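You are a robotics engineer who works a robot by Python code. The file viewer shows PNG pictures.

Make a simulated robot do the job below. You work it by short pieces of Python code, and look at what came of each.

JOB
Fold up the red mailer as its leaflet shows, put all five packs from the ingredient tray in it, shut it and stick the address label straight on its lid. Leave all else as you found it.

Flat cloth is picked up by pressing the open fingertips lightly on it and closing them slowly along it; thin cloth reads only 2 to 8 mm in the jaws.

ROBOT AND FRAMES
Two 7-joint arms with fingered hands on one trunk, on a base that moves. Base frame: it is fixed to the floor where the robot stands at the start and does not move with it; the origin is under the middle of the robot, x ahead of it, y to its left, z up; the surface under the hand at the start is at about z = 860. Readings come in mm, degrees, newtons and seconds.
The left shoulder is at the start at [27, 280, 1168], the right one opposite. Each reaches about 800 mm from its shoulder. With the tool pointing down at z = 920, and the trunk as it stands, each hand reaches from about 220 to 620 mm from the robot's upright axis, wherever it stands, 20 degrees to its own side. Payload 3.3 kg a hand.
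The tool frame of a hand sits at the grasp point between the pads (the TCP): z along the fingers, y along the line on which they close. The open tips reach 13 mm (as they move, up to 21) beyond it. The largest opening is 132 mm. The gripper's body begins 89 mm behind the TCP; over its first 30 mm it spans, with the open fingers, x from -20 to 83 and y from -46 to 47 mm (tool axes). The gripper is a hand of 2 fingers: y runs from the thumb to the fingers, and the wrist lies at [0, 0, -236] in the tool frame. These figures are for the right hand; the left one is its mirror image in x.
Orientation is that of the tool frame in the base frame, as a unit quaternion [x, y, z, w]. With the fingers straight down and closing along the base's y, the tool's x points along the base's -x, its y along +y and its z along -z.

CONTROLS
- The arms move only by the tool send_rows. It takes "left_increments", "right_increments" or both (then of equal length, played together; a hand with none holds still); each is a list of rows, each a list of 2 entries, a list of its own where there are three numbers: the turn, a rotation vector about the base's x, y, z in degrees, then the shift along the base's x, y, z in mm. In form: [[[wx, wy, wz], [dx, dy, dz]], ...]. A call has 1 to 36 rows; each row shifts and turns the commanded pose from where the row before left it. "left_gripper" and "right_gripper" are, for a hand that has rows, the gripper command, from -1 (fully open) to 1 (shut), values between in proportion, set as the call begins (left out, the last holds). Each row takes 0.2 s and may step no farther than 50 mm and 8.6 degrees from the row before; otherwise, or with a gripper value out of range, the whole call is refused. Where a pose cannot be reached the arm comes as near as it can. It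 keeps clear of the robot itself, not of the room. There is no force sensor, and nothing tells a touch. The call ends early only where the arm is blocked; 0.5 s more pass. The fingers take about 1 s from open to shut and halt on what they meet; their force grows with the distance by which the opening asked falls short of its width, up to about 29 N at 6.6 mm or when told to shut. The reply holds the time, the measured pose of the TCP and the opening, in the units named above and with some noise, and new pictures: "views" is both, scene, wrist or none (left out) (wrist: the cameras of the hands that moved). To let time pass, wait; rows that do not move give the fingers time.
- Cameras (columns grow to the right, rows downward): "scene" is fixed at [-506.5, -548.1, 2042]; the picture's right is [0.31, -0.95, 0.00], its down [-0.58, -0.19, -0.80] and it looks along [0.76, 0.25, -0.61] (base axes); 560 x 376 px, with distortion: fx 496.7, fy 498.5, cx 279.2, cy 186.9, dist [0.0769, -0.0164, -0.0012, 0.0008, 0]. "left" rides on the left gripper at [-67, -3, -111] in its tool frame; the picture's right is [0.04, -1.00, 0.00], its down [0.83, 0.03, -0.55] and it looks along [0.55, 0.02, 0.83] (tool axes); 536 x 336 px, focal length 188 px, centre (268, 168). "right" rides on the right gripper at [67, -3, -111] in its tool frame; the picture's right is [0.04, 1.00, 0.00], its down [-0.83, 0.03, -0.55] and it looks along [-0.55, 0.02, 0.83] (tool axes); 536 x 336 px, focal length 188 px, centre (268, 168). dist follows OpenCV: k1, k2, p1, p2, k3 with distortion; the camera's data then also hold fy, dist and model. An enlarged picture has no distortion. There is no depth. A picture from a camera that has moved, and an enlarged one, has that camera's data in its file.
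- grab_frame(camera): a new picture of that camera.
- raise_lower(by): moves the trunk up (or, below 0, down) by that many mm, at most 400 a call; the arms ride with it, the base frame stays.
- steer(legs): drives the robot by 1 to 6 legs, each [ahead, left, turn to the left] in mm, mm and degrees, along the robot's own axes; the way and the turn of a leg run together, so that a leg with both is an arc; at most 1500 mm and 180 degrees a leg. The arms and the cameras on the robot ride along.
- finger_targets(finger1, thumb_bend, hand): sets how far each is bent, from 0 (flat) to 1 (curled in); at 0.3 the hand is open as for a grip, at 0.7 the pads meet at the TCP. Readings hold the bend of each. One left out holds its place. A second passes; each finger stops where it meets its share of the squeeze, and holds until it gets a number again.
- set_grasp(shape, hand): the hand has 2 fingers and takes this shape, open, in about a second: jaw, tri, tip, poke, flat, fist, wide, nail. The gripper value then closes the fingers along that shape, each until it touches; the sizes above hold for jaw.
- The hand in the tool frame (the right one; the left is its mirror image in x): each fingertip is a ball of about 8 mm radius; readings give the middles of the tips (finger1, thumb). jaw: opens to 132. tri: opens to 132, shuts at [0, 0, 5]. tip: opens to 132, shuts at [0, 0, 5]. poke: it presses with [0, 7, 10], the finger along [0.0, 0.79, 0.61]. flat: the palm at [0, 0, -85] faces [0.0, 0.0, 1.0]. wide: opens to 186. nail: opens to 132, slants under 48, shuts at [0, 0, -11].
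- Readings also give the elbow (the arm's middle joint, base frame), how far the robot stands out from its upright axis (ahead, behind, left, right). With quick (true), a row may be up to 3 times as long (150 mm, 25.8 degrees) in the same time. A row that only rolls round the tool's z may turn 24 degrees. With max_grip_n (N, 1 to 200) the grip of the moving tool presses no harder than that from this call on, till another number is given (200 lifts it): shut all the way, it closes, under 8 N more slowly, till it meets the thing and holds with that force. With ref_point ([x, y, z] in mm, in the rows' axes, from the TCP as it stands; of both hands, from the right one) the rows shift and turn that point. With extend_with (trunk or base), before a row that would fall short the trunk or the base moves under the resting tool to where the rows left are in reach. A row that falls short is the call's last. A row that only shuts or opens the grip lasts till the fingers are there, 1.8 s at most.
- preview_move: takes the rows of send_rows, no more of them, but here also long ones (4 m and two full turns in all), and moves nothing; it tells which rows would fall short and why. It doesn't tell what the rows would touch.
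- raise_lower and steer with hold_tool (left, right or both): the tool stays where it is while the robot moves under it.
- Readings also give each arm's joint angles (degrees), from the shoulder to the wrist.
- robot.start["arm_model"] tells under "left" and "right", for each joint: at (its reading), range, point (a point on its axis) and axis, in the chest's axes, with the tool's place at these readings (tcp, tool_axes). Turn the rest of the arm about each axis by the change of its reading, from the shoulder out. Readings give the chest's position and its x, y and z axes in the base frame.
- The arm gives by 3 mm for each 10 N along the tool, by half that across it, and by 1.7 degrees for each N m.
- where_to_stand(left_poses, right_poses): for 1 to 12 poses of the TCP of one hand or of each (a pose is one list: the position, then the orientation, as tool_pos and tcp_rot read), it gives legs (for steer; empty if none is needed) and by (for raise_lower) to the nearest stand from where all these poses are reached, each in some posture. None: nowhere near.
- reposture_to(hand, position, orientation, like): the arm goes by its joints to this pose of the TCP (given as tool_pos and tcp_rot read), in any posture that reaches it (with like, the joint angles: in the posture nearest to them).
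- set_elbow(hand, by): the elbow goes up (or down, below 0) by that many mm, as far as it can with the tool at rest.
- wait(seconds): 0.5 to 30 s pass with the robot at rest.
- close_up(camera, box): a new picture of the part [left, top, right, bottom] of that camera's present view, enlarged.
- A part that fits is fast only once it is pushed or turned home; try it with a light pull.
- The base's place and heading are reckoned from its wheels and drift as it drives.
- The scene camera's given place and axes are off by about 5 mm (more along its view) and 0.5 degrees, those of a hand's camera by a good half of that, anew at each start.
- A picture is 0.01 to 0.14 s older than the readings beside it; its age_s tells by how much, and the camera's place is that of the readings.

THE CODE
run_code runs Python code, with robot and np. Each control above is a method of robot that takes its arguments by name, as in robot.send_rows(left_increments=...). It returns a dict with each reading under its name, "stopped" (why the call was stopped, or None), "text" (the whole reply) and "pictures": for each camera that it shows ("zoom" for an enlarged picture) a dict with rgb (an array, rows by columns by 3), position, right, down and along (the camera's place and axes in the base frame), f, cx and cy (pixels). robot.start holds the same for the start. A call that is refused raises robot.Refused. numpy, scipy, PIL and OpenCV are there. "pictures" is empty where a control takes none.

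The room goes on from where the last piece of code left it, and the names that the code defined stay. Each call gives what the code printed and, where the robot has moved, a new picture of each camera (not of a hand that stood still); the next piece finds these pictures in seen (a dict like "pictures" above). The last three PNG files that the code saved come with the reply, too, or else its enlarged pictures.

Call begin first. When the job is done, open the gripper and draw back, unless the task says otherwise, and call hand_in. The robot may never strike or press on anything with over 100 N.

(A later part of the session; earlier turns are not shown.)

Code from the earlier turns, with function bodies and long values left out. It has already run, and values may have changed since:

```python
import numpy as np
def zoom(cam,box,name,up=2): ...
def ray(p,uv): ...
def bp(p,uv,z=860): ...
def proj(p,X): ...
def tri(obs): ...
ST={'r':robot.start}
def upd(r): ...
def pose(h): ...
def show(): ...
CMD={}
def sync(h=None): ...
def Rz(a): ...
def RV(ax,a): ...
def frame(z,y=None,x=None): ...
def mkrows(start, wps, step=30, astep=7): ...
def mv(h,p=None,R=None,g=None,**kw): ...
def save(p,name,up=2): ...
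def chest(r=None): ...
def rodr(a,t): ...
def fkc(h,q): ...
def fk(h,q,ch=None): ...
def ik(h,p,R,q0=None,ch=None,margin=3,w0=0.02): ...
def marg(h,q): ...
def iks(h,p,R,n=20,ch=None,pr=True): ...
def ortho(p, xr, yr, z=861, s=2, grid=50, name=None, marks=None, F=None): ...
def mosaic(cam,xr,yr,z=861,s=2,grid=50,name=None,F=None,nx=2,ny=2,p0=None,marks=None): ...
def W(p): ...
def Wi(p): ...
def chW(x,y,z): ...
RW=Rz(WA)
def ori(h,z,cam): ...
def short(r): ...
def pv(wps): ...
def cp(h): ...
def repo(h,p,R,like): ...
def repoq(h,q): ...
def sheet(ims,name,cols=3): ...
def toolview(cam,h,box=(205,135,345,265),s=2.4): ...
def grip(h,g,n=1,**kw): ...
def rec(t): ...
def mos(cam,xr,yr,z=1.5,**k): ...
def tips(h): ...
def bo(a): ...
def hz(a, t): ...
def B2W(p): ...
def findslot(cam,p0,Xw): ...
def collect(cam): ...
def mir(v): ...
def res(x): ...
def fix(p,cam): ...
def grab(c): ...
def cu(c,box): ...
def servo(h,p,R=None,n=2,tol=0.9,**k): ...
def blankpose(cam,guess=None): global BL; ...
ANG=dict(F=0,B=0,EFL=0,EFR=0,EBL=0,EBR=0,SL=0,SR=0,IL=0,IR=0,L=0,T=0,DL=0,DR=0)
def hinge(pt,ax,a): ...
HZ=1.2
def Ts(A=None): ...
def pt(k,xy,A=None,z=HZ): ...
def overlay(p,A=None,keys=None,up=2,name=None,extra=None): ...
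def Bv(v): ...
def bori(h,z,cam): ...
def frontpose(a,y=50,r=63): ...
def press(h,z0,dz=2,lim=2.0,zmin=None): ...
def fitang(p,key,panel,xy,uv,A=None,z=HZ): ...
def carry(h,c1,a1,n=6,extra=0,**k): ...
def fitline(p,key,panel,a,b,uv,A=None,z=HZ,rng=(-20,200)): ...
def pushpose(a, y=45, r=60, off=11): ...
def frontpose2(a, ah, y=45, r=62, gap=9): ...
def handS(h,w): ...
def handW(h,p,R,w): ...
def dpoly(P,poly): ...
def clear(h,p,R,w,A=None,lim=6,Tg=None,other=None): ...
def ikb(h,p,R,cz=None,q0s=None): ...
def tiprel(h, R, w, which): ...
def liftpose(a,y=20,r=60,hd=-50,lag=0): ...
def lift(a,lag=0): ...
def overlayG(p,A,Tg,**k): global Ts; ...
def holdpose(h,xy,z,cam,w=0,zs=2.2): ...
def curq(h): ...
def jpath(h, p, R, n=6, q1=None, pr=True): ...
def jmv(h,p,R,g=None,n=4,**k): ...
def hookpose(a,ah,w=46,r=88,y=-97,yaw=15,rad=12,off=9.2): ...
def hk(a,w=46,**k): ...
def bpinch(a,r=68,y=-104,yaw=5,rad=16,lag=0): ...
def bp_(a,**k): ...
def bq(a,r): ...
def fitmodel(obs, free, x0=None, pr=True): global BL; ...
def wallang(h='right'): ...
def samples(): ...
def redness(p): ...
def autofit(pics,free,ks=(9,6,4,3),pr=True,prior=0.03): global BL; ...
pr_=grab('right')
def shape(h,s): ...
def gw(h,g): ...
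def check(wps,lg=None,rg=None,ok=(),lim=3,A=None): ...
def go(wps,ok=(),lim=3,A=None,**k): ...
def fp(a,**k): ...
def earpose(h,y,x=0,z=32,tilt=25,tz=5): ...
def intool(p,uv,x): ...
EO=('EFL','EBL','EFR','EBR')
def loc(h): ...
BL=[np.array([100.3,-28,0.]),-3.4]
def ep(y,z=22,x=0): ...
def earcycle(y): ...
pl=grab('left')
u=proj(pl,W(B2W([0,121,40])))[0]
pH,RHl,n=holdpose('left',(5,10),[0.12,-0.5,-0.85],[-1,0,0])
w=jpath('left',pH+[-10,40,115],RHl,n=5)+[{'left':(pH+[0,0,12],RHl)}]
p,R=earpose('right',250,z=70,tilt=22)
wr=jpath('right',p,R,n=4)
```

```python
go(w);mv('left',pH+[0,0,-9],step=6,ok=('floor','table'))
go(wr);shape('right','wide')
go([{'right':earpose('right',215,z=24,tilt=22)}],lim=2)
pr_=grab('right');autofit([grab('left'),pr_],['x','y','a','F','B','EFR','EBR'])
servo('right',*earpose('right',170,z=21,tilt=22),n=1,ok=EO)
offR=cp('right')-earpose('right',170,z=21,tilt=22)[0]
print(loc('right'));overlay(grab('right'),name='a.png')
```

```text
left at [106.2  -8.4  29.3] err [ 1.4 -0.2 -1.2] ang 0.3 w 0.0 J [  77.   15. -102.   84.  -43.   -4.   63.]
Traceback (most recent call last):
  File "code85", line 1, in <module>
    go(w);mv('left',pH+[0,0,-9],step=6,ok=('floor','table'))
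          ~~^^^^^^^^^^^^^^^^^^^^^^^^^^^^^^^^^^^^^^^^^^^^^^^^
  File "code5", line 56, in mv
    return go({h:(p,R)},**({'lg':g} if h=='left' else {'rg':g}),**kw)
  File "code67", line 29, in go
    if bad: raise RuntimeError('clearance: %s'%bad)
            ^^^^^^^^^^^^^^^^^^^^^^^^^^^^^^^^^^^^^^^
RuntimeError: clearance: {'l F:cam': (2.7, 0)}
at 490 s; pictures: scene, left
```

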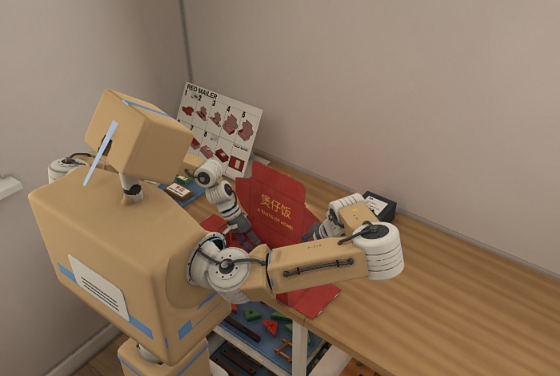

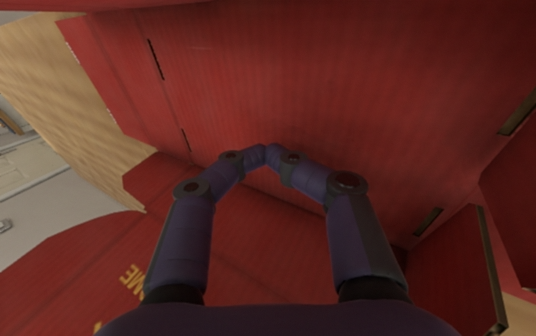

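```python
mv('left',pH+[0,0,-9],step=6,ok=('floor','table','F:cam'))
go(wr);shape('right','wide')
go([{'right':earpose('right',215,z=24,tilt=22)}],lim=2)
pr_=grab('right');autofit([grab('left'),pr_],['x','y','a','F','B','EFR','EBR'])
servo('right',*earpose('right',170,z=21,tilt=22),n=1,ok=EO)
offR=cp('right')-earpose('right',170,z=21,tilt=22)[0]
print(loc('right'));overlay(grab('right'),name='a.png')
```

```text
left at [106.9  -8.6  13.5] err [ 2.1 -0.5  4. ] ang 0.5 w 0.0 J [  75.   14. -102.   81.  -41.   -4.   60.]
right at [  82. -272.   73.] err [-1.4  2.4  1.1] ang 0.5 w 0.0 J [  63.   59. -101.   73.  -19.   59.  126.]
right at [  83.5 -236.2   26.3] err [-2.2  3.4  0.4] ang 0.5 w 183.7 J [ 56.  51. -99.  67. -16.  57. 125.]
x=100.2(0.2) y=-20.1(0.2) a=-3.3(0.1) F=87.6(0.4) B=83.8(0.3) EFR=0.9(0.3) EBR=-0.2(0.3) n [121, 127] med 0.52
Traceback (most recent call last):
  File "code86", line 5, in <module>
    servo('right',*earpose('right',170,z=21,tilt=22),n=1,ok=EO)
    ~~~~~^^^^^^^^^^^^^^^^^^^^^^^^^^^^^^^^^^^^^^^^^^^^^^^^^^^^^^
  File "code28", line 6, in servo
    mv(h,cp(h)+e*0.8,quiet=True)
    ~~^^^^^^^^^^^^^^^^^^^^^^^^^^
  File "code5", line 56, in mv
    return go({h:(p,R)},**({'lg':g} if h=='left' else {'rg':g}),**kw)
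  File "code67", line 29, in go
    if bad: raise RuntimeError('clearance: %s'%bad)
            ^^^^^^^^^^^^^^^^^^^^^^^^^^^^^^^^^^^^^^^
RuntimeError: clearance: {'r EFR:t3': (1.8, 0), 'r EBR:f3': (0.3, 0)}
at 498 s; pictures: scene, right, left
```

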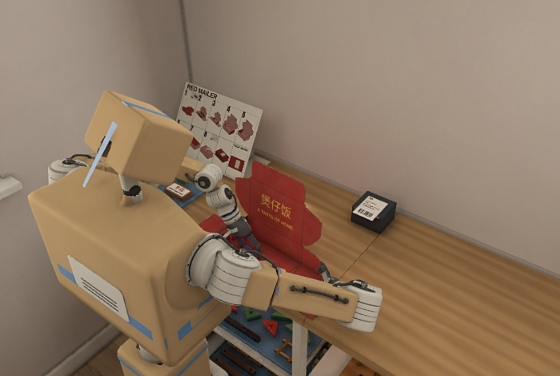

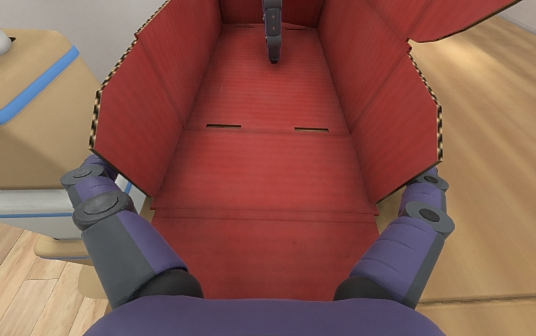

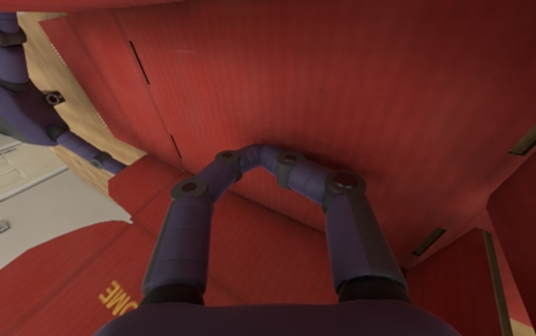

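```python
def servo(h,p,R=None,n=2,tol=0.9,**k):
    p=np.array(p,float);mv(h,p,R,quiet=True,**k)
    for i in range(n):
        e=p-Wi(pose(h)[0])
        if np.linalg.norm(e)<tol: break
        mv(h,cp(h)+e*0.8,quiet=True,ok='all')
    print(h,'servo at',Wi(pose(h)[0]),'cmd',cp(h))
servo('right',*earpose('right',168,z=21,tilt=22),n=1,ok=EO)
offR=cp('right')-earpose('right',168,z=21,tilt=22)[0]
def er(y,z=22,x=0): p,R=earpose('right',y,z=z,tilt=22,x=x);return p+offR,R
for g in(-0.6,-0.2,0.2):
    grip('right',g,n=3);print(g,ST['r']['right_width'],np.round(loc('right')).tolist())
ANG.update(EFR=45,EBR=45)
pr_=grab('right');autofit([pr_,grab('left')],['x','y','F','B','EFR','EBR'],ks=(20,14,9,6,4,3));overlay(pr_,name='a.png')
```

```text
right at [  90.3 -192.7   24.2] err [-1.6  1.   2.7] ang 0.4 w 185.9 J [  57.   48. -101.   71.  -11.   50.  130.]
right servo at [  90.3 -192.7   24.2] cmd [  91.8 -193.6   21.5]
-0.6 157.0 [[83.0, -175.0, 26.0], [-81.0, -173.0, 24.0]]
-0.2 144.4 [[78.0, -172.0, 24.0], [-77.0, -171.0, 23.0]]
0.2 113.9 [[63.0, -167.0, 23.0], [-60.0, -167.0, 22.0]]
x=99.4(0.3) y=-18.9(0.1) F=92.0(0.3) B=91.2(0.3) EFR=35.0(0.3) EBR=37.2(1.1) n [55, 95] med 0.47
at 505 s; pictures: scene, right, a.png
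```

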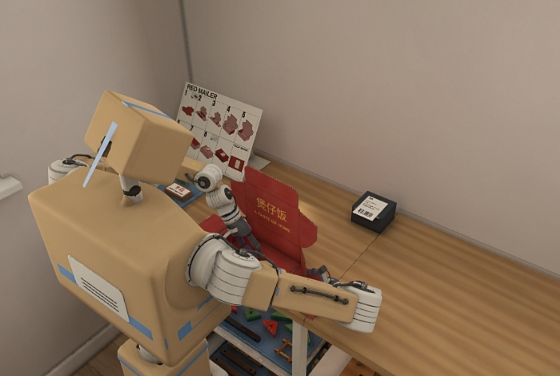

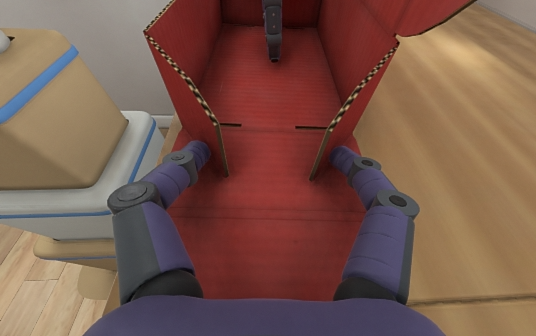

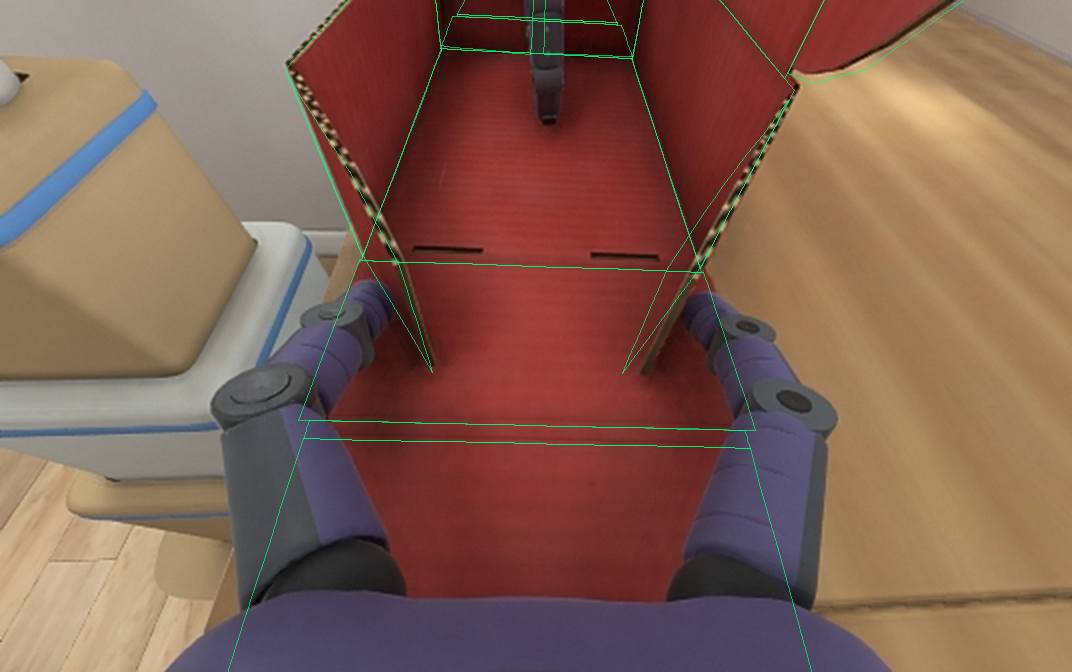

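```python
grip('right',0.25,n=6,max_grip_n=200);print(ST['r']['right_width'],np.round(loc('right')).tolist())
ANG.update(EFR=45,EBR=45)
pr_=grab('right');autofit([pr_,grab('left')],['x','y','F','B','EFR','EBR'],ks=(20,14,9,6,4,3));overlay(pr_,name='a.png')
```

```text
44.9 [[29.0, -171.0, 23.0], [-29.0, -171.0, 22.0]]
x=99.7(0.2) y=-18.7(0.1) F=91.8(0.2) B=91.4(0.2) EFR=55.1(0.3) EBR=56.2(0.3) n [93, 83] med 0.60
at 508 s; pictures: scene, right, a.png
```

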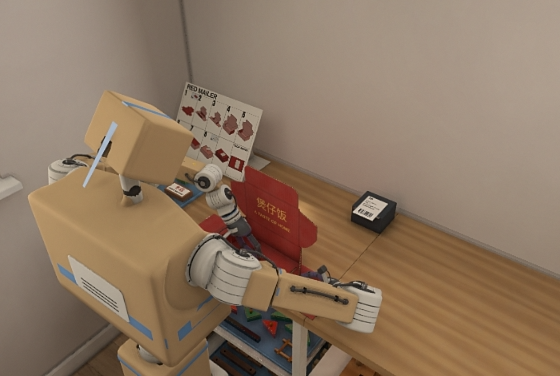

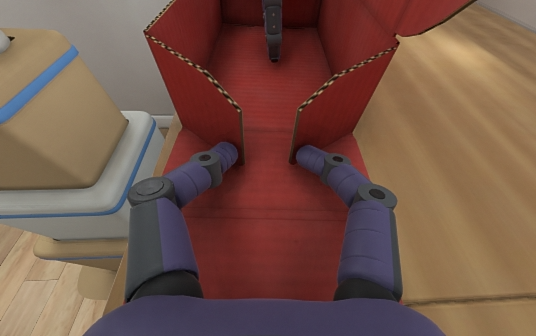

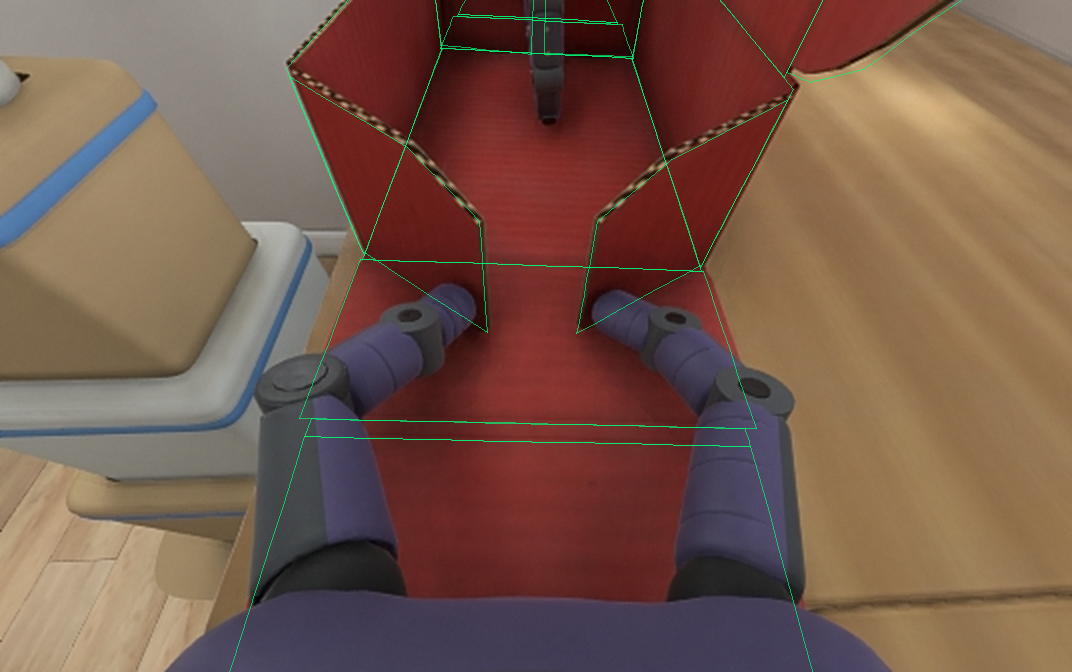

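```python
go([{'right':er(150)}],ok=EO,step=6);go([{'right':er(128)}],ok=EO,step=6);print(ST['r']['right_width'],loc('right'))
def need_y(xabs,phi): 
    ph=np.radians(phi);return 121.5+(11+ (80-xabs)*np.cos(ph))/np.sin(ph)
l=loc('right');xa=np.abs(l[:,0]).mean();print(xa,need_y(xa,134))
yt=need_y(xa,131);go([{'right':er(yt-(-l[:,1].mean()-128))}],ok=EO,step=5);print(ST['r']['right_width'],loc('right'))
ANG.update(EFR=131,EBR=131)
p1=grab('right');autofit([p1,grab('left')],['y','F','B','EFR','EBR']);a=overlay(p1,up=1.6)
go([{'right':er(160,z=35)}],ok=EO,step=10);ANG.update(EFR=88,EBR=88)
go([{'right':er(190,z=90)},{'right':earpose('right',150,x=-15,z=105,tilt=55)}])
p2=grab('right');autofit([p2,grab('left')],['x','y','a','F','B','EFR','EBR']);sheet([a,overlay(p2,up=1.6)],'a.png',1)
```

```text
right at [  89.9 -173.    23.5] err [-2.5  1.3  1. ] ang 0.4 w 66.0 J [  57.   47. -100.   73.  -11.   47.  131.]
right at [  91.3 -150.8   22.5] err [-2.3  1.5  0. ] ang 0.4 w 66.5 J [ 56.  45. -99.  74. -11.  44. 132.]
66.5 [[  40.1 -127.8   20.3]
 [ -42.9 -127.7   19.8]]
41.49933827118495 99.61214264702245
right at [  91.5 -125.2   23.9] err [-3.5  2.   1.4] ang 0.4 w 66.3 J [ 56.  43. -98.  75. -12.  40. 132.]
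66.3 [[  38.8 -102.2   21.7]
 [ -44.2 -102.1   21.2]]
y=-18.6(0.1) F=89.4(0.1) B=89.8(0.2) EFR=137.3(0.7) EBR=130.0(0.2) n [78, 108] med 0.57
right at [  87.7 -182.9   37.1] err [-4.1  1.3  1.6] ang 0.5 w 69.4 J [ 57.  50. -98.  76. -14.  47. 130.]
right at [  72.6 -169.1  110.6] err [-3.5  1.2  1.5] ang 0.5 w 69.4 J [  88.   50. -101.  109.  -48.   10.  153.]
x=99.5(0.2) y=-19.7(0.1) a=-3.2(0.0) F=89.2(0.2) B=87.3(0.2) EFR=90.3(0.5) EBR=85.4(0.4) n [146, 89] med 0.45
at 516 s; pictures: scene, right, a.png
```

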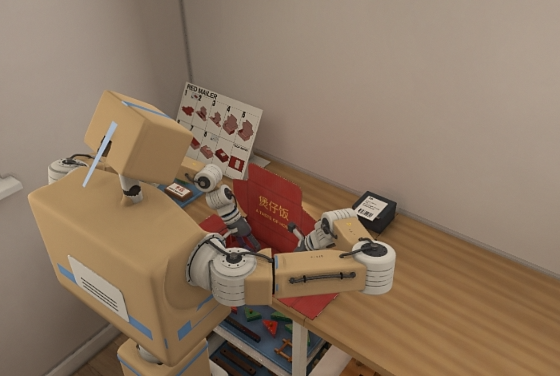

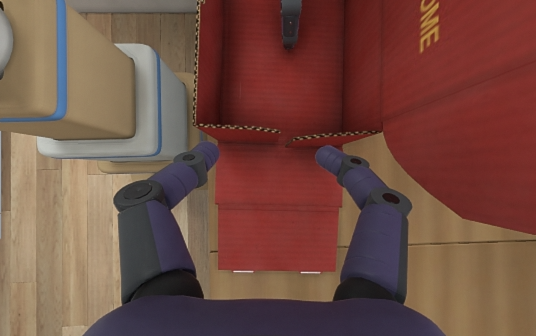

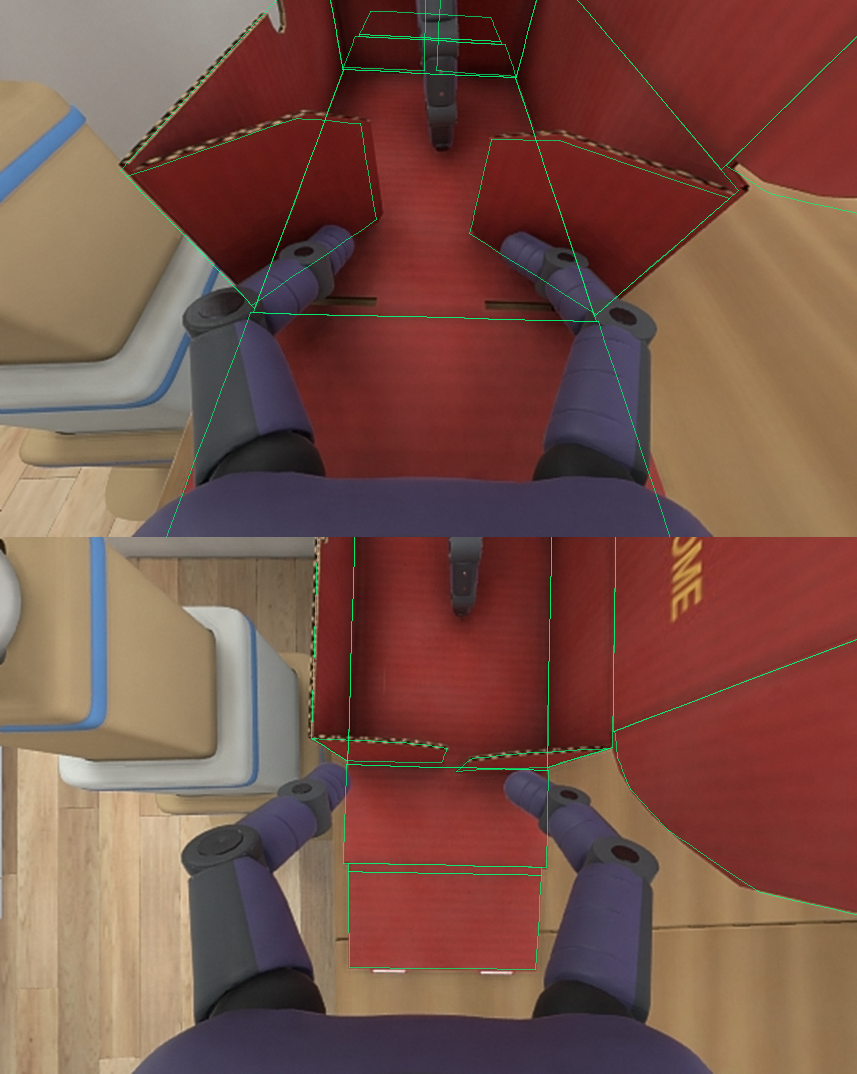

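```python
go([{'right':er(190,z=90)},{'right':er(150,z=25,x=7)}],ok=EO)
go([{'right':er(yt-0.5,x=7)}],ok=EO,step=5);print(loc('right'))
ANG.update(EFR=130,EBR=136);autofit([grab('left'),grab('right')],['y','F','B','EFR','EBR'])
go([{'right':er(160,z=35,x=4)}],ok=EO,step=10);ANG.update(EFR=90,EBR=89)
go([{'right':er(190,z=90)},{'right':earpose('right',150,x=-15,z=105,tilt=55)}])
p2=grab('right');autofit([p2,grab('left')],['x','y','a','F','B','EFR','EBR','L','DR']);overlay(p2,name='a.png');print(ANG)
```

```text
right at [  96.4 -171.9   26.2] err [-3.   3.7  0.7] ang 0.6 w 69.5 J [ 57.  46. -98.  72. -14.  47. 130.]
right at [  99.6 -125.6   24.5] err [-2.4  2.2  2. ] ang 0.7 w 69.4 J [ 56.  41. -98.  73. -12.  41. 133.]
[[  48.5 -100.4   23.1]
 [ -37.2 -100.6   22.7]]
y=-19.7(0.1) F=87.3(0.2) B=87.0(0.3) EFR=137.1(1.4) EBR=146.9(0.4) n [87, 76] med 0.60
right at [  93.4 -186.    38.8] err [-2.4 -0.5  3.3] ang 0.6 w 69.9 J [ 58.  49. -98.  74. -14.  48. 130.]
right at [  73.5 -168.2  109.5] err [-2.5  3.4  0.4] ang 0.5 w 69.8 J [  89.   50. -103.  109.  -46.   10.  153.]
x=99.6(0.2) y=-19.9(0.1) a=-3.2(0.0) F=89.0(0.2) B=85.0(0.5) EFR=93.4(0.5) EBR=92.5(0.4) L=8.0(1.9) DR=-6.0(2.0) n [153, 105] med 0.38
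{'F': np.float64(88.95170102690217), 'B': np.float64(84.95921476833344), 'EFL': np.float64(91.22565413392856), 'EFR': np.float64(93.40533390187498), 'EBL': np.float64(87.72662971173375), 'EBR': np.float64(92.5397196823182), 'SL': 0, 'SR': 0, 'IL': 0, 'IR': 0, 'L': np.float64(7.957994145635467), 'T': 0, 'DL': np.float64(-2.3021805969009255), 'DR': np.float64(-5.9912175103098875)}
at 524 s; pictures: scene, a.png
```

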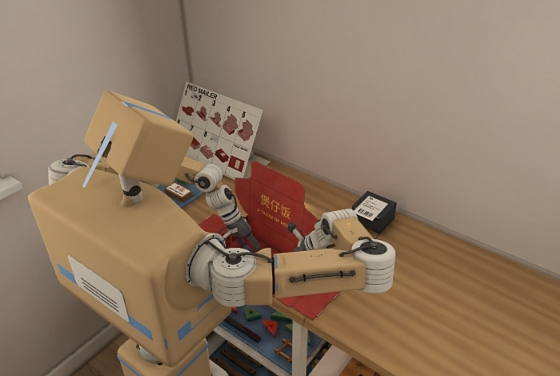

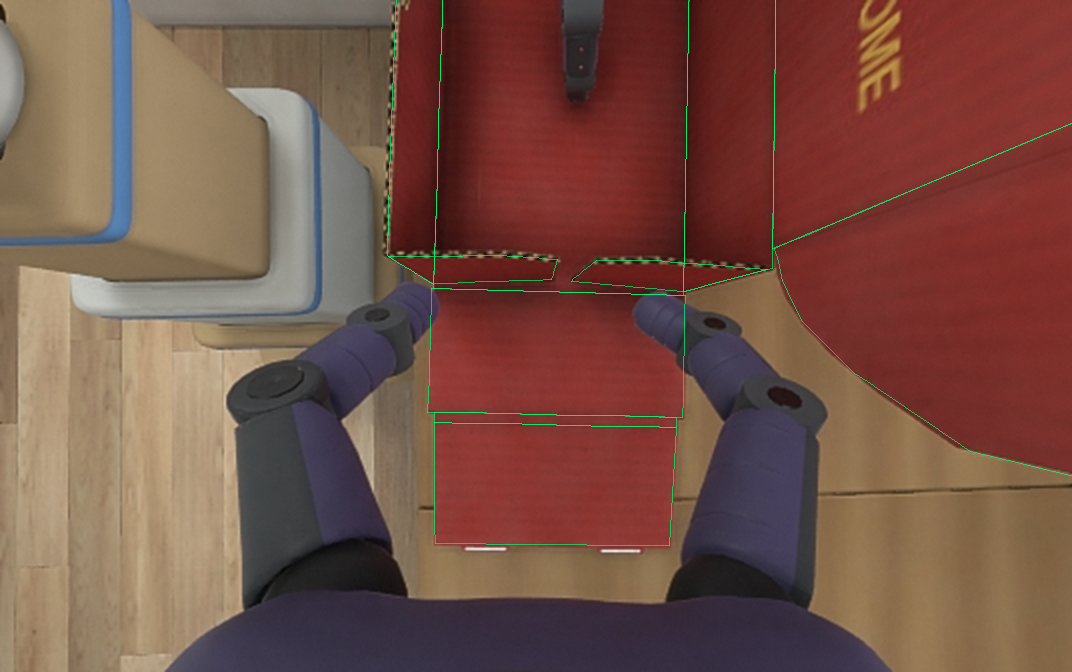

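```python
ANG.update(L=0,DL=0,DR=0,B=87)
shape('right','jaw') if 0 else None
grip('right',0.72,n=3)
def vp(h,y,z,x=0,tilt=80):
    s=1 if h=='left' else -1;d=hz(-90*s,tilt)
    return B2W(np.array([x,s*y,z])-5*d),bori(h,d,[0,s,0])
w=[{'right':earpose('right',200,x=-25,z=130,tilt=55)}];go(w)
w=jpath('right',*vp('right',190,130,x=-25),n=6);print(check(w));pv(w)
print(check(w+[{'right':vp('right',95,100)},{'right':vp('right',95,55)},{'right':vp('right',113,55)}]))
```

```text
right at [  62.6 -217.6  133.2] err [-0.9  3.5 -0.9] ang 0.5 w 26.4 J [  93.   60. -102.  112.  -50.   16.  149.]
jpath right [ 106.   36. -111.  111.  -65.   10.  -12.] e 0.0
{}
PV: every row is in reach
{'r EFR:f2': (-7.4, 8), 'r EBR:t2': (-5.3, 8), 'r EBR:t3': (-6.3, 8), 'r EFR:f3': (-5.9, 8), 'r EFR:ftip': (-4.3, 8), 'r EBR:ttip': (-3.4, 8)}
at 527 s; pictures: scene, right
```

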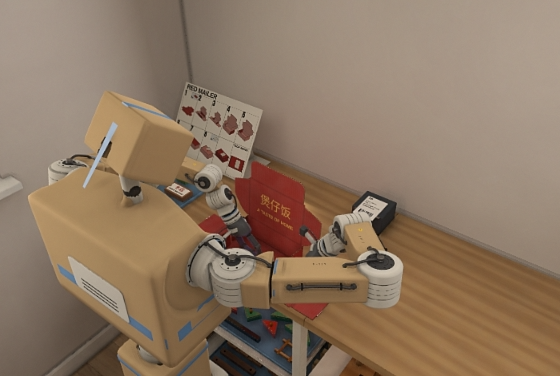

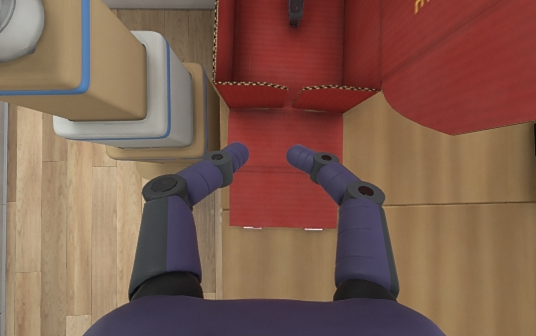

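```python
go(w+[{'right':vp('right',95,100)}]);servo('right',*vp('right',97,55),n=1)
o=cp('right')-vp('right',97,55)[0]
go({'right':(vp('right',109.5,55)[0]+o,None)},ok=EO,step=3);print(loc('right'))
ANG.update(EFR=89,EBR=89)
go([{'right':(vp('right',95,55)[0]+o,None)},{'right':vp('right',95,105)},{'right':vp('right',130,110,x=-15)}],ok=EO)
p2=grab('right');autofit([p2,grab('left')],['x','y','a','F','B','EFR','EBR']);overlay(p2,name='a.png')
```

```text
right at [  95.1 -113.5  104.2] err [ 0.8  2.2 -0.7] ang 0.7 w 26.4 J [ 105.   14. -118.   96.  -54.   13.   -4.]
right at [  94.1 -115.7   59.8] err [0.6 3.7 1. ] ang 0.6 w 26.4 J [ 100.   14. -121.   93.  -51.    9.   -7.]
right servo at [  94.1 -115.7   59.8] cmd [  93.5 -119.4   58.8]
right at [  91.  -128.2   57.6] err [-1.8  3.7 -1.2] ang 0.7 w 26.4 J [ 100.   16. -121.   94.  -51.    8.   -8.]
[[ -23.1 -108.8   52.9]
 [  19.4 -107.9   52.2]]
right at [  76.5 -146.6  114.8] err [-0.9  3.2 -0.1] ang 0.6 w 26.4 J [ 108.   22. -119.  105.  -54.   11.   -4.]
x=100.4(0.2) y=-20.0(0.1) a=-3.0(0.1) F=89.8(0.3) B=85.8(0.3) EFR=88.7(0.6) EBR=87.9(0.5) n [152, 87] med 0.65
at 539 s; pictures: scene, right, a.png
```

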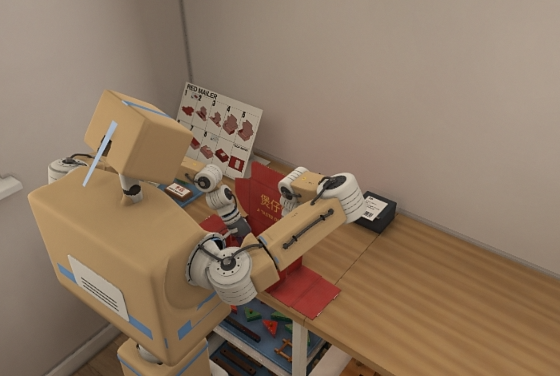

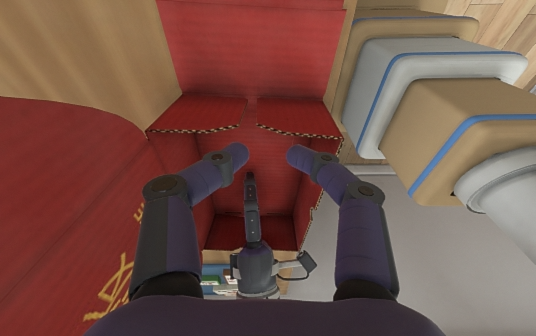

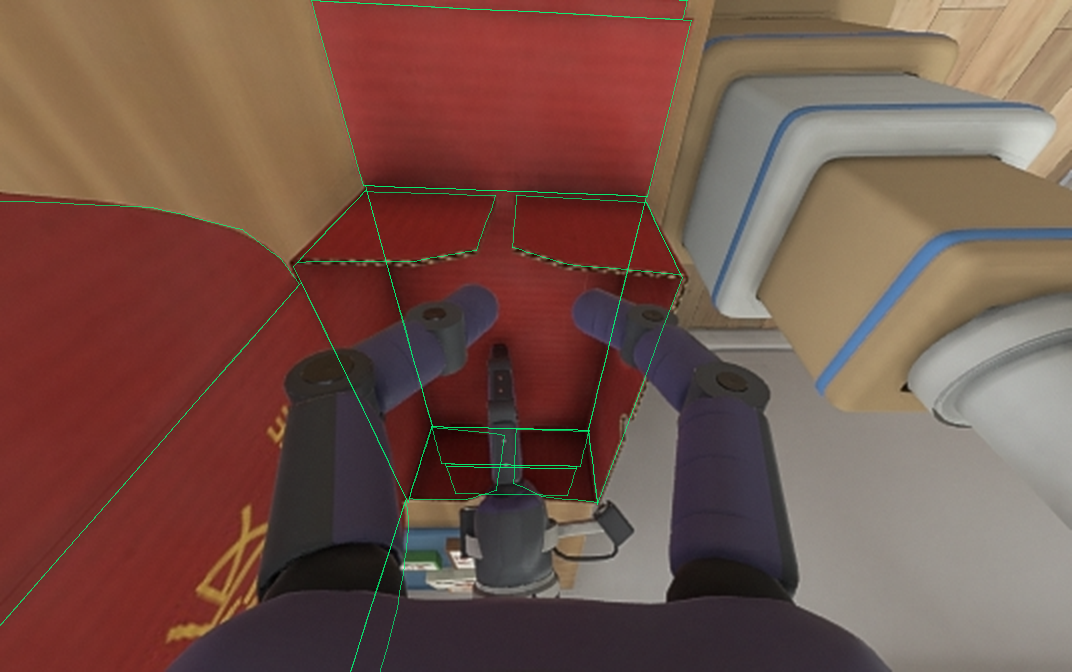

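```python
ANG['B']=87
def tpose(h,tip,z,cam):
    z=np.array(z,float);z/=np.linalg.norm(z);return B2W(np.array(tip,float)-5*z),bori(h,z,cam)
zd=[-0.2,-0.42,-0.88]
mv('left',cp('left')+[0,0,22],ok=('floor','table','F:cam'))
w=[{'left':tpose('left',[-30,25,25],zd,[-1,0,0])},{'left':tpose('left',[-62,25,19],zd,[-1,0,0])}]
pv(w);go(w,lim=2)
p=tpose('left',[-70.5,25,19],zd,[-1,0,0])[0];print(clear('left',p,CMD['left'][1],0))
go({'left':(p+[-41,0,0],None)},ok='all',step=6)
mv('left',cp('left')+[25,0,8],ok='all')
BL=[BL[0]+[-40,0,0],BL[1]+2]
p2=grab('right');autofit([p2,grab('left')],['x','y','a','F','B','EFR','EBR'],ks=(14,9,6,4,3));overlay(p2,name='a.png')
```

```text
left at [104.4  -8.8  31. ] err [-0.4 -0.6 -0.5] ang 0.3 w 0.0 J [  77.   15. -101.   84.  -44.   -4.   63.]
PV: every row is in reach
left at [41.  11.3 22.3] err [ 0.1  1.  -1.1] ang 0.4 w 0.0 J [  80.   11. -103.   79.  -55.   14.   64.]
{'floor:ttip': 5.2, 'F:f2': 3.1, 'F:f3': 0.9, 'F:ftip': 0.4, 'F:t2': 3.8, 'F:t3': 1.4, 'F:ttip': 0.4}
left at [-10.1  12.6  22. ] err [-1.5  1.8 -1.4] ang 0.5 w 0.0 J [  77.   15. -101.   94.  -55.    5.   71.]
left at [15.4 10.6 30.5] err [-1.1 -0.2 -0.9] ang 0.6 w 0.0 J [  79.   13. -101.   87.  -56.    9.   68.]
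x=60.1(0.2) y=-15.1(0.1) a=-0.9(0.1) F=89.1(0.2) B=85.5(0.2) EFR=87.8(0.7) EBR=86.3(0.6) n [154, 125] med 0.74
at 544 s; pictures: scene, left, a.png
```

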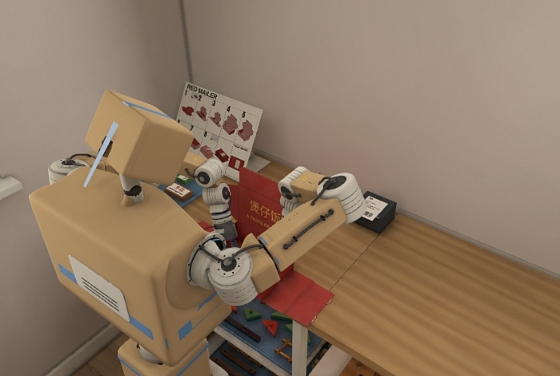

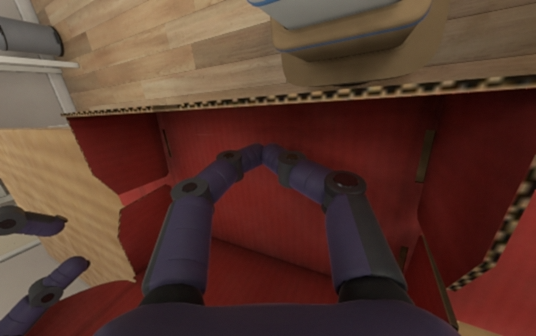

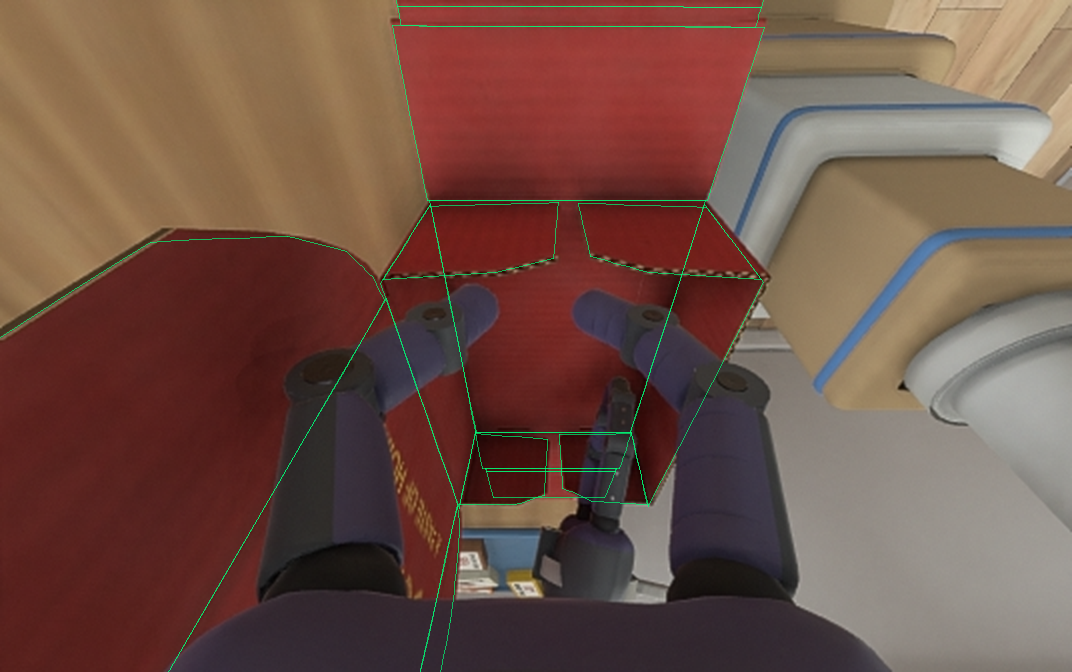

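```python
go([{'right':(cp('right')+[-25,-10,0],None)},{'right':(cp('right')+[-50,-140,20],None)}],lim=-2)
shape('right','jaw');grip('right',1,n=2)
pH,RHl,n=holdpose('left',(8,8),[0.1,-0.5,-0.85],[-1,0,0])
go([{'left':(pH+[0,0,15],RHl)}],lim=1);mv('left',pH+[0,0,-11],step=6,ok=('floor','table','F:cam'))
def spat(h,a,xl=-70,r=62,off=10,hd=30,camup=-1):
    s=1 if h=='left' else -1;R=RV([s,0,0],a)
    z=R.apply(hz(-s*hd,0));tip=np.array([0,s*124,HZ])+R.apply([xl,s*r,-off])
    return B2W(tip-5*z),bori(h,z,R.apply([0,0,camup]))
for camup in(-1,1):
  print(camup)
  for a,xl,off in((0,-72,16),(20,-70,10),(45,-50,10),(70,-45,10),(90,-45,10)):
    p,R=spat('right',a,xl,off=off,camup=camup);print(a,p,ikb('right',p,R),clear('right',p,R,0,dict(SR=a),lim=3))
```

```text
right at [  27.8 -285.1  136.4] err [0.3 4.7 1.5] ang 0.7 w 26.4 J [ 117.   50. -124.  122.  -60.   11.  -17.]
left at [67.5 -4.2 32.9] err [-0.2  0.5 -0.6] ang 0.2 w 0.0 J [  76.   18. -101.   96.  -44.  -12.   70.]
left at [65.1 -3.5 11.4] err [-2.7  1.2  3.9] ang 0.6 w 0.0 J [  73.   18. -102.   92.  -41.  -12.   66.]
-1
0 [ -19.2 -202.3  -14.8] ('m39', [-26, 29, -35, 86, 19, 39, -72]) {}
20 [ -17.2 -201.9   13.9] ('m37', [-14, 47, -67, 105, 47, 12, -82]) {'SR:f3': 0.4, 'SR:ftip': 0.8, 'SR:t3': 0.3, 'SR:ttip': 0.8, 'RR:t2': 2.6, 'RR:t3': 0.3, 'IR:t2': -0.1, 'IR:t3': 0.3}
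45 [   3.  -190.9   39.7] ('m20', [-29, 37, -41, 123, 28, -12, -120]) {'SR:f2': -0.2, 'SR:f3': 0.3, 'SR:ftip': 0.8, 'SR:t3': 0.3, 'SR:ttip': 0.8, 'RR:t2': 2.6, 'RR:t3': 0.3, 'IR:t1': -1.1, 'IR:t2': -0.2, 'IR:t3': 0.3}
70 [   8.3 -169.7   58.4] ('m5', [-10, 30, -71, 130, 68, -31, -167]) {'SR:f2': -0.2, 'SR:f3': 0.3, 'SR:ftip': 0.8, 'SR:t3': 0.3, 'SR:ttip': 0.8, 'RR:t2': 2.6, 'RR:t3': 0.3, 'IR:t1': -1.2, 'IR:t2': -0.2, 'IR:t3': 0.3}
90 [   8.7 -148.3   65.7] None {'F:f2': 2.6, 'EFR:f2': 2.1, 'EFR:f3': 1.9, 'EFR:ftip': 2.1, 'EFR:t3': 2.1, 'EFR:ttip': 1.8, 'SR:f2': -0.2, 'SR:f3': 0.3, 'SR:ftip': 0.8, 'SR:t3': 0.3, 'SR:ttip': 0.8, 'RR:t2': 2.6, 'RR:t3': 0.3, 'IR:t1': -1.2, 'IR:t2': -0.2, 'IR:t3': 0.3}
1
0 [ -19.2 -202.3  -14.8] ('m37', [-16, 35, -60, 82, 46, 34, 123]) {}
20 [ -17.2 -201.9   13.9] ('m26', [-5, 48, -83, 103, 57, 9, 102]) {'SR:f3': 0.3, 'SR:ftip': 0.8, 'SR:t3': 0.5, 'SR:ttip': 0.8, 'RR:f3': 0.3, 'IR:f2': -0.2, 'IR:f3': 0.3}
45 [   3.  -190.9   39.7] ('m20', [-42, 11, -7, 124, -10, -11, 51]) {'SR:f3': 0.3, 'SR:ftip': 0.8, 'SR:t2': -0.2, 'SR:t3': 0.3, 'SR:ttip': 0.8, 'RR:f3': 0.3, 'IR:f1': -1.0, 'IR:f2': -0.2, 'IR:f3': 0.3}
70 [   8.3 -169.7   58.4] ('m13', [-23, 23, -52, 131, 51, -29, 11]) {'SR:f3': 0.3, 'SR:ftip': 0.8, 'SR:t2': -0.2, 'SR:t3': 0.3, 'SR:ttip': 0.8, 'RR:f3': 0.3, 'IR:f1': -1.2, 'IR:f2': -0.2, 'IR:f3': 0.3}
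90 [   8.7 -148.3   65.7] ('m16', [-31, -1, -48, 128, 54, -23, -31]) {'F:t2': 2.7, 'EFR:f3': 2.8, 'EFR:ftip': 1.8, 'EFR:t2': 2.1, 'EFR:t3': 1.9, 'EFR:ttip': 2.1, 'SR:f3': 0.3, 'SR:ftip': 0.8, 'SR:t2': -0.2, 'SR:t3': 0.3, 'SR:ttip': 0.8, 'RR:f3': 0.3, 'IR:f1': -1.2, 'IR:f2': -0.2, 'IR:f3': 0.3}
at 556 s; pictures: scene, right, left
```

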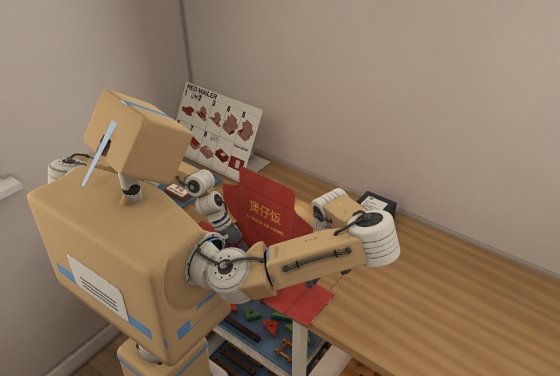

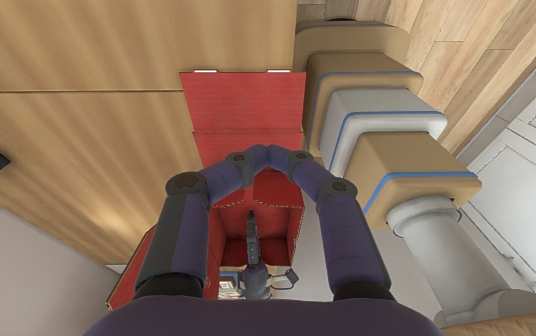

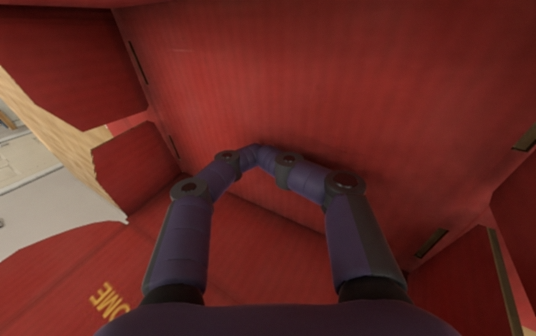

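```python
def spat(h,a,off=10,r=62):
    s=1 if h=='left' else -1;R=RV([s,0,0],a)
    hd=np.interp(a,[0,20,40,60,75,90],[35,38,55,70,82,90]);rho=np.interp(a,[0,45,60,75,90],[0,0,28,60,90]);xl=np.interp(a,[0,20,40,60,90],[-72,-70,-52,-28,0])
    z=hz(-s*hd,np.interp(a,[0,30,60,90],[0,3,5,5]));cam=RV(z,s*rho).apply([0,0,1.])
    tip=np.array([0,s*124,HZ])+R.apply([xl,s*r,-off])
    return B2W(tip-5*z),bori(h,z,cam)
for a,off in((0,16),(10,10),(20,10),(30,10),(40,10),(50,10),(60,10),(70,10),(80,11),(90,11)):
    p,R=spat('right',a,off);print(a,p,(RW.inv()*R).apply([1,0,0]).round(2),clear('right',p,R,0,dict(SR=a),lim=1))
p,R=spat('right',0,16)
w=jpath('right',[-60,-260,90],R,n=6,q1=[-10,35,-60,90,45,30,120])+[{'right':(p+[-30,-25,5],R)},{'right':(p,R)}]
print(check(w));pv(w+[{'right':spat('right',a)} for a in range(10,91,10)])
```

```text
0 [ -19.  -202.7  -14.8] [-0.  0.  1.] {}
10 [ -17.9 -203.6    2.2] [0. 0. 1.] {'SR:t3': -0.1, 'SR:ttip': -0.3}
20 [ -16.8 -202.6   13.2] [0. 0. 1.] {'SR:t3': -1.3, 'SR:ttip': -1.4}
30 [  -7.3 -200.3   23.8] [0. 0. 1.] {'SR:t3': -1.6, 'SR:ttip': -2.0}
40 [   2.4 -196.2   33.7] [0.  0.1 1. ] {'SR:t3': -0.7, 'SR:ttip': -2.1}
50 [  15.  -190.3   42.6] [-0.1  0.1  1. ] {'SR:ttip': -1.1}
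60 [  27.8 -182.9   50.3] [-0.4  0.2  0.9] {'SR:ftip': 0.8, 'SR:ttip': 0.8}
70 [  37.9 -174.2   56.5] [-0.7  0.2  0.7] {'SR:ftip': -0.7}
80 [  47.9 -165.4   60.8] [-0.9  0.1  0.3] {'SR:ftip': 0.1}
90 [  57.9 -155.    63.6] [-1.  0.  0.] {}
jpath right [-25.  62. -62. 111.  53.  31. 124.] e 0.0
{}
PV: every row is in reach
at 556 s; pictures: scene
```

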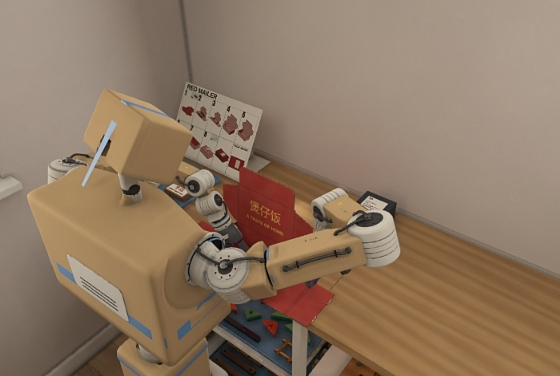

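```python
go(w[:-1]);servo('right',p,R,n=1,ok=('SR','table'));print(tips('right'))
SO=('SR','RR','IR','table:f','table:t')
go([{'right':spat('right',a),'A':dict(SR=a)} for a in range(10,51,10)],ok=SO,step=10)
ANG.update(SR=50)
p2=grab('right');p1=grab('left');autofit([p2,p1],['x','y','a','SR','IR','EFR','EBR'])
sheet([overlay(p1,up=1.6),overlay(p2,up=1.6)],'a.png',1)
```

```text
right at [ -50.1 -222.9  -10.9] err [-1.1  4.8 -1.1] ang 0.5 w 0.2 J [-13.  42. -73.  82.  58.  35. 131.]
right at [ -19.2 -202.   -13.7] err [-1.   2.6  1.3] ang 0.6 w 0.2 J [ -7.  40. -76.  81.  56.  31. 131.]
right servo at [ -19.2 -202.   -13.7] cmd [ -18.2 -204.7  -15. ]
[[ -13.1 -202.3  -13.4]
 [ -20.1 -195.3  -13.7]]
right at [  13.1 -188.2   43.3] err [-1.9  2.1  0.7] ang 0.5 w 0.2 J [ 17.  59. -83.  94.  26.  36. 123.]
x=58.2(0.1) y=-17.3(0.2) a=0.2(0.0) SR=57.1(0.3) IR=-0.1(0.8) EFR=105.2(2.3) EBR=95.0(1.0) n [150, 92] med 1.03
at 568 s; pictures: scene, right, a.png
```

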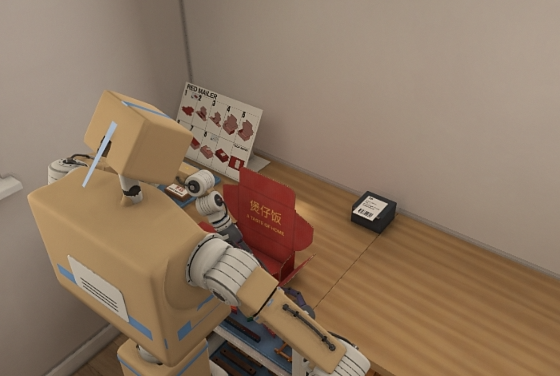

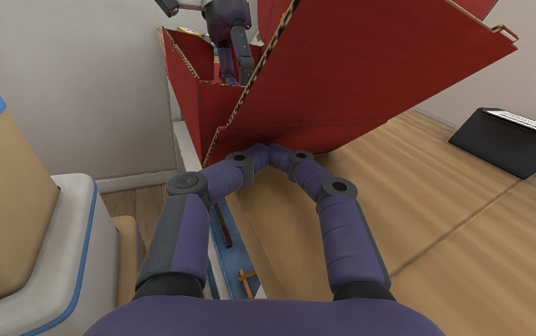

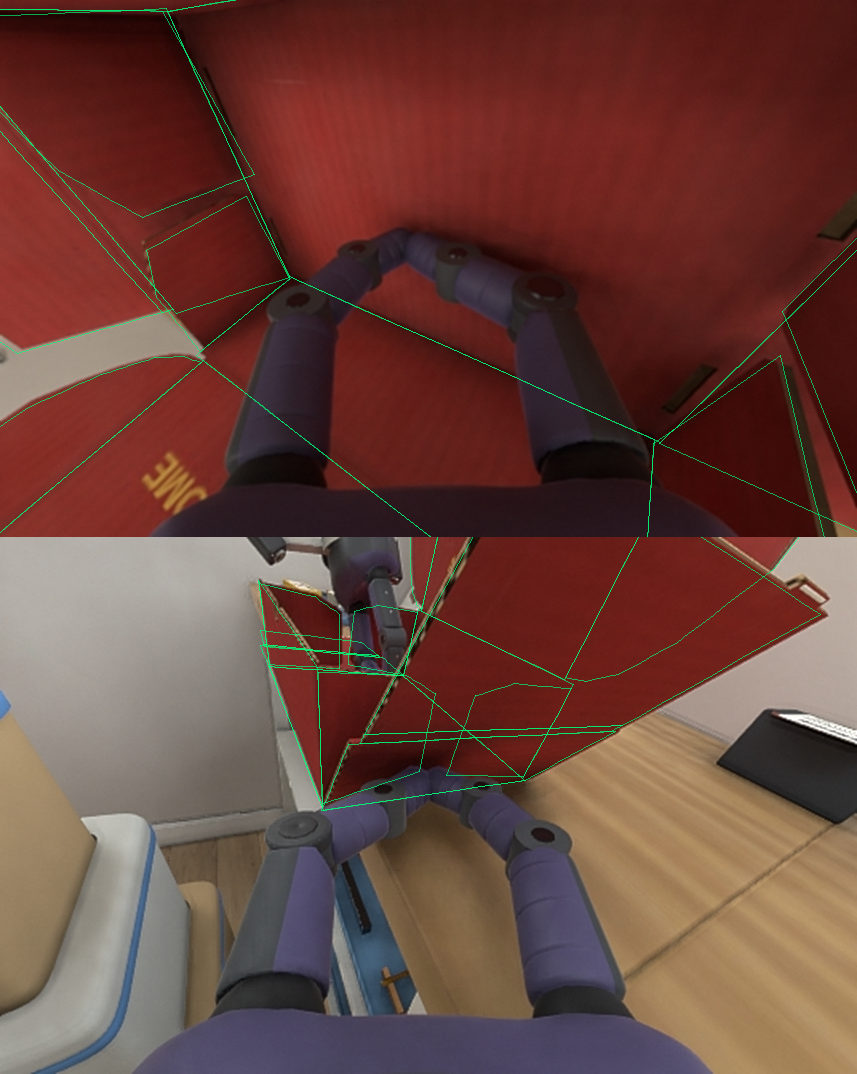

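```python
ANG.update(EFR=89,EBR=89,IR=0)
save(cu('right',[470,5,536,50]),'b.png')
BL=[np.array([58.5,-16.5,0]),0.0]
go([{'right':spat('right',a,off=13),'A':dict(SR=a)} for a in (60,68,76,82)],ok=SO,step=8)
ANG.update(SR=82)
p2=grab('right');p1=grab('left');autofit([p2,p1],['x','y','a','SR','IR','F','B']);print(loc('right'))
sheet([overlay(p1,up=1.6),overlay(p2,up=1.6)],'a.png',1)
```

```text
right at [  50.9 -161.5   62. ] err [0.3 5.5 0.8] ang 0.3 w 0.2 J [  49.   49. -104.   76.   17.   57.   69.]
x=58.2(0.2) y=-16.9(0.2) a=0.2(0.1) SR=85.1(0.5) IR=2.8(1.1) F=94.8(0.3) B=85.2(0.1) n [142, 74] med 0.98
[[  -6.5 -139.5   65.1]
 [  -9.1 -141.9   55.9]]
at 571 s; pictures: scene, right, b.png, a.png
```

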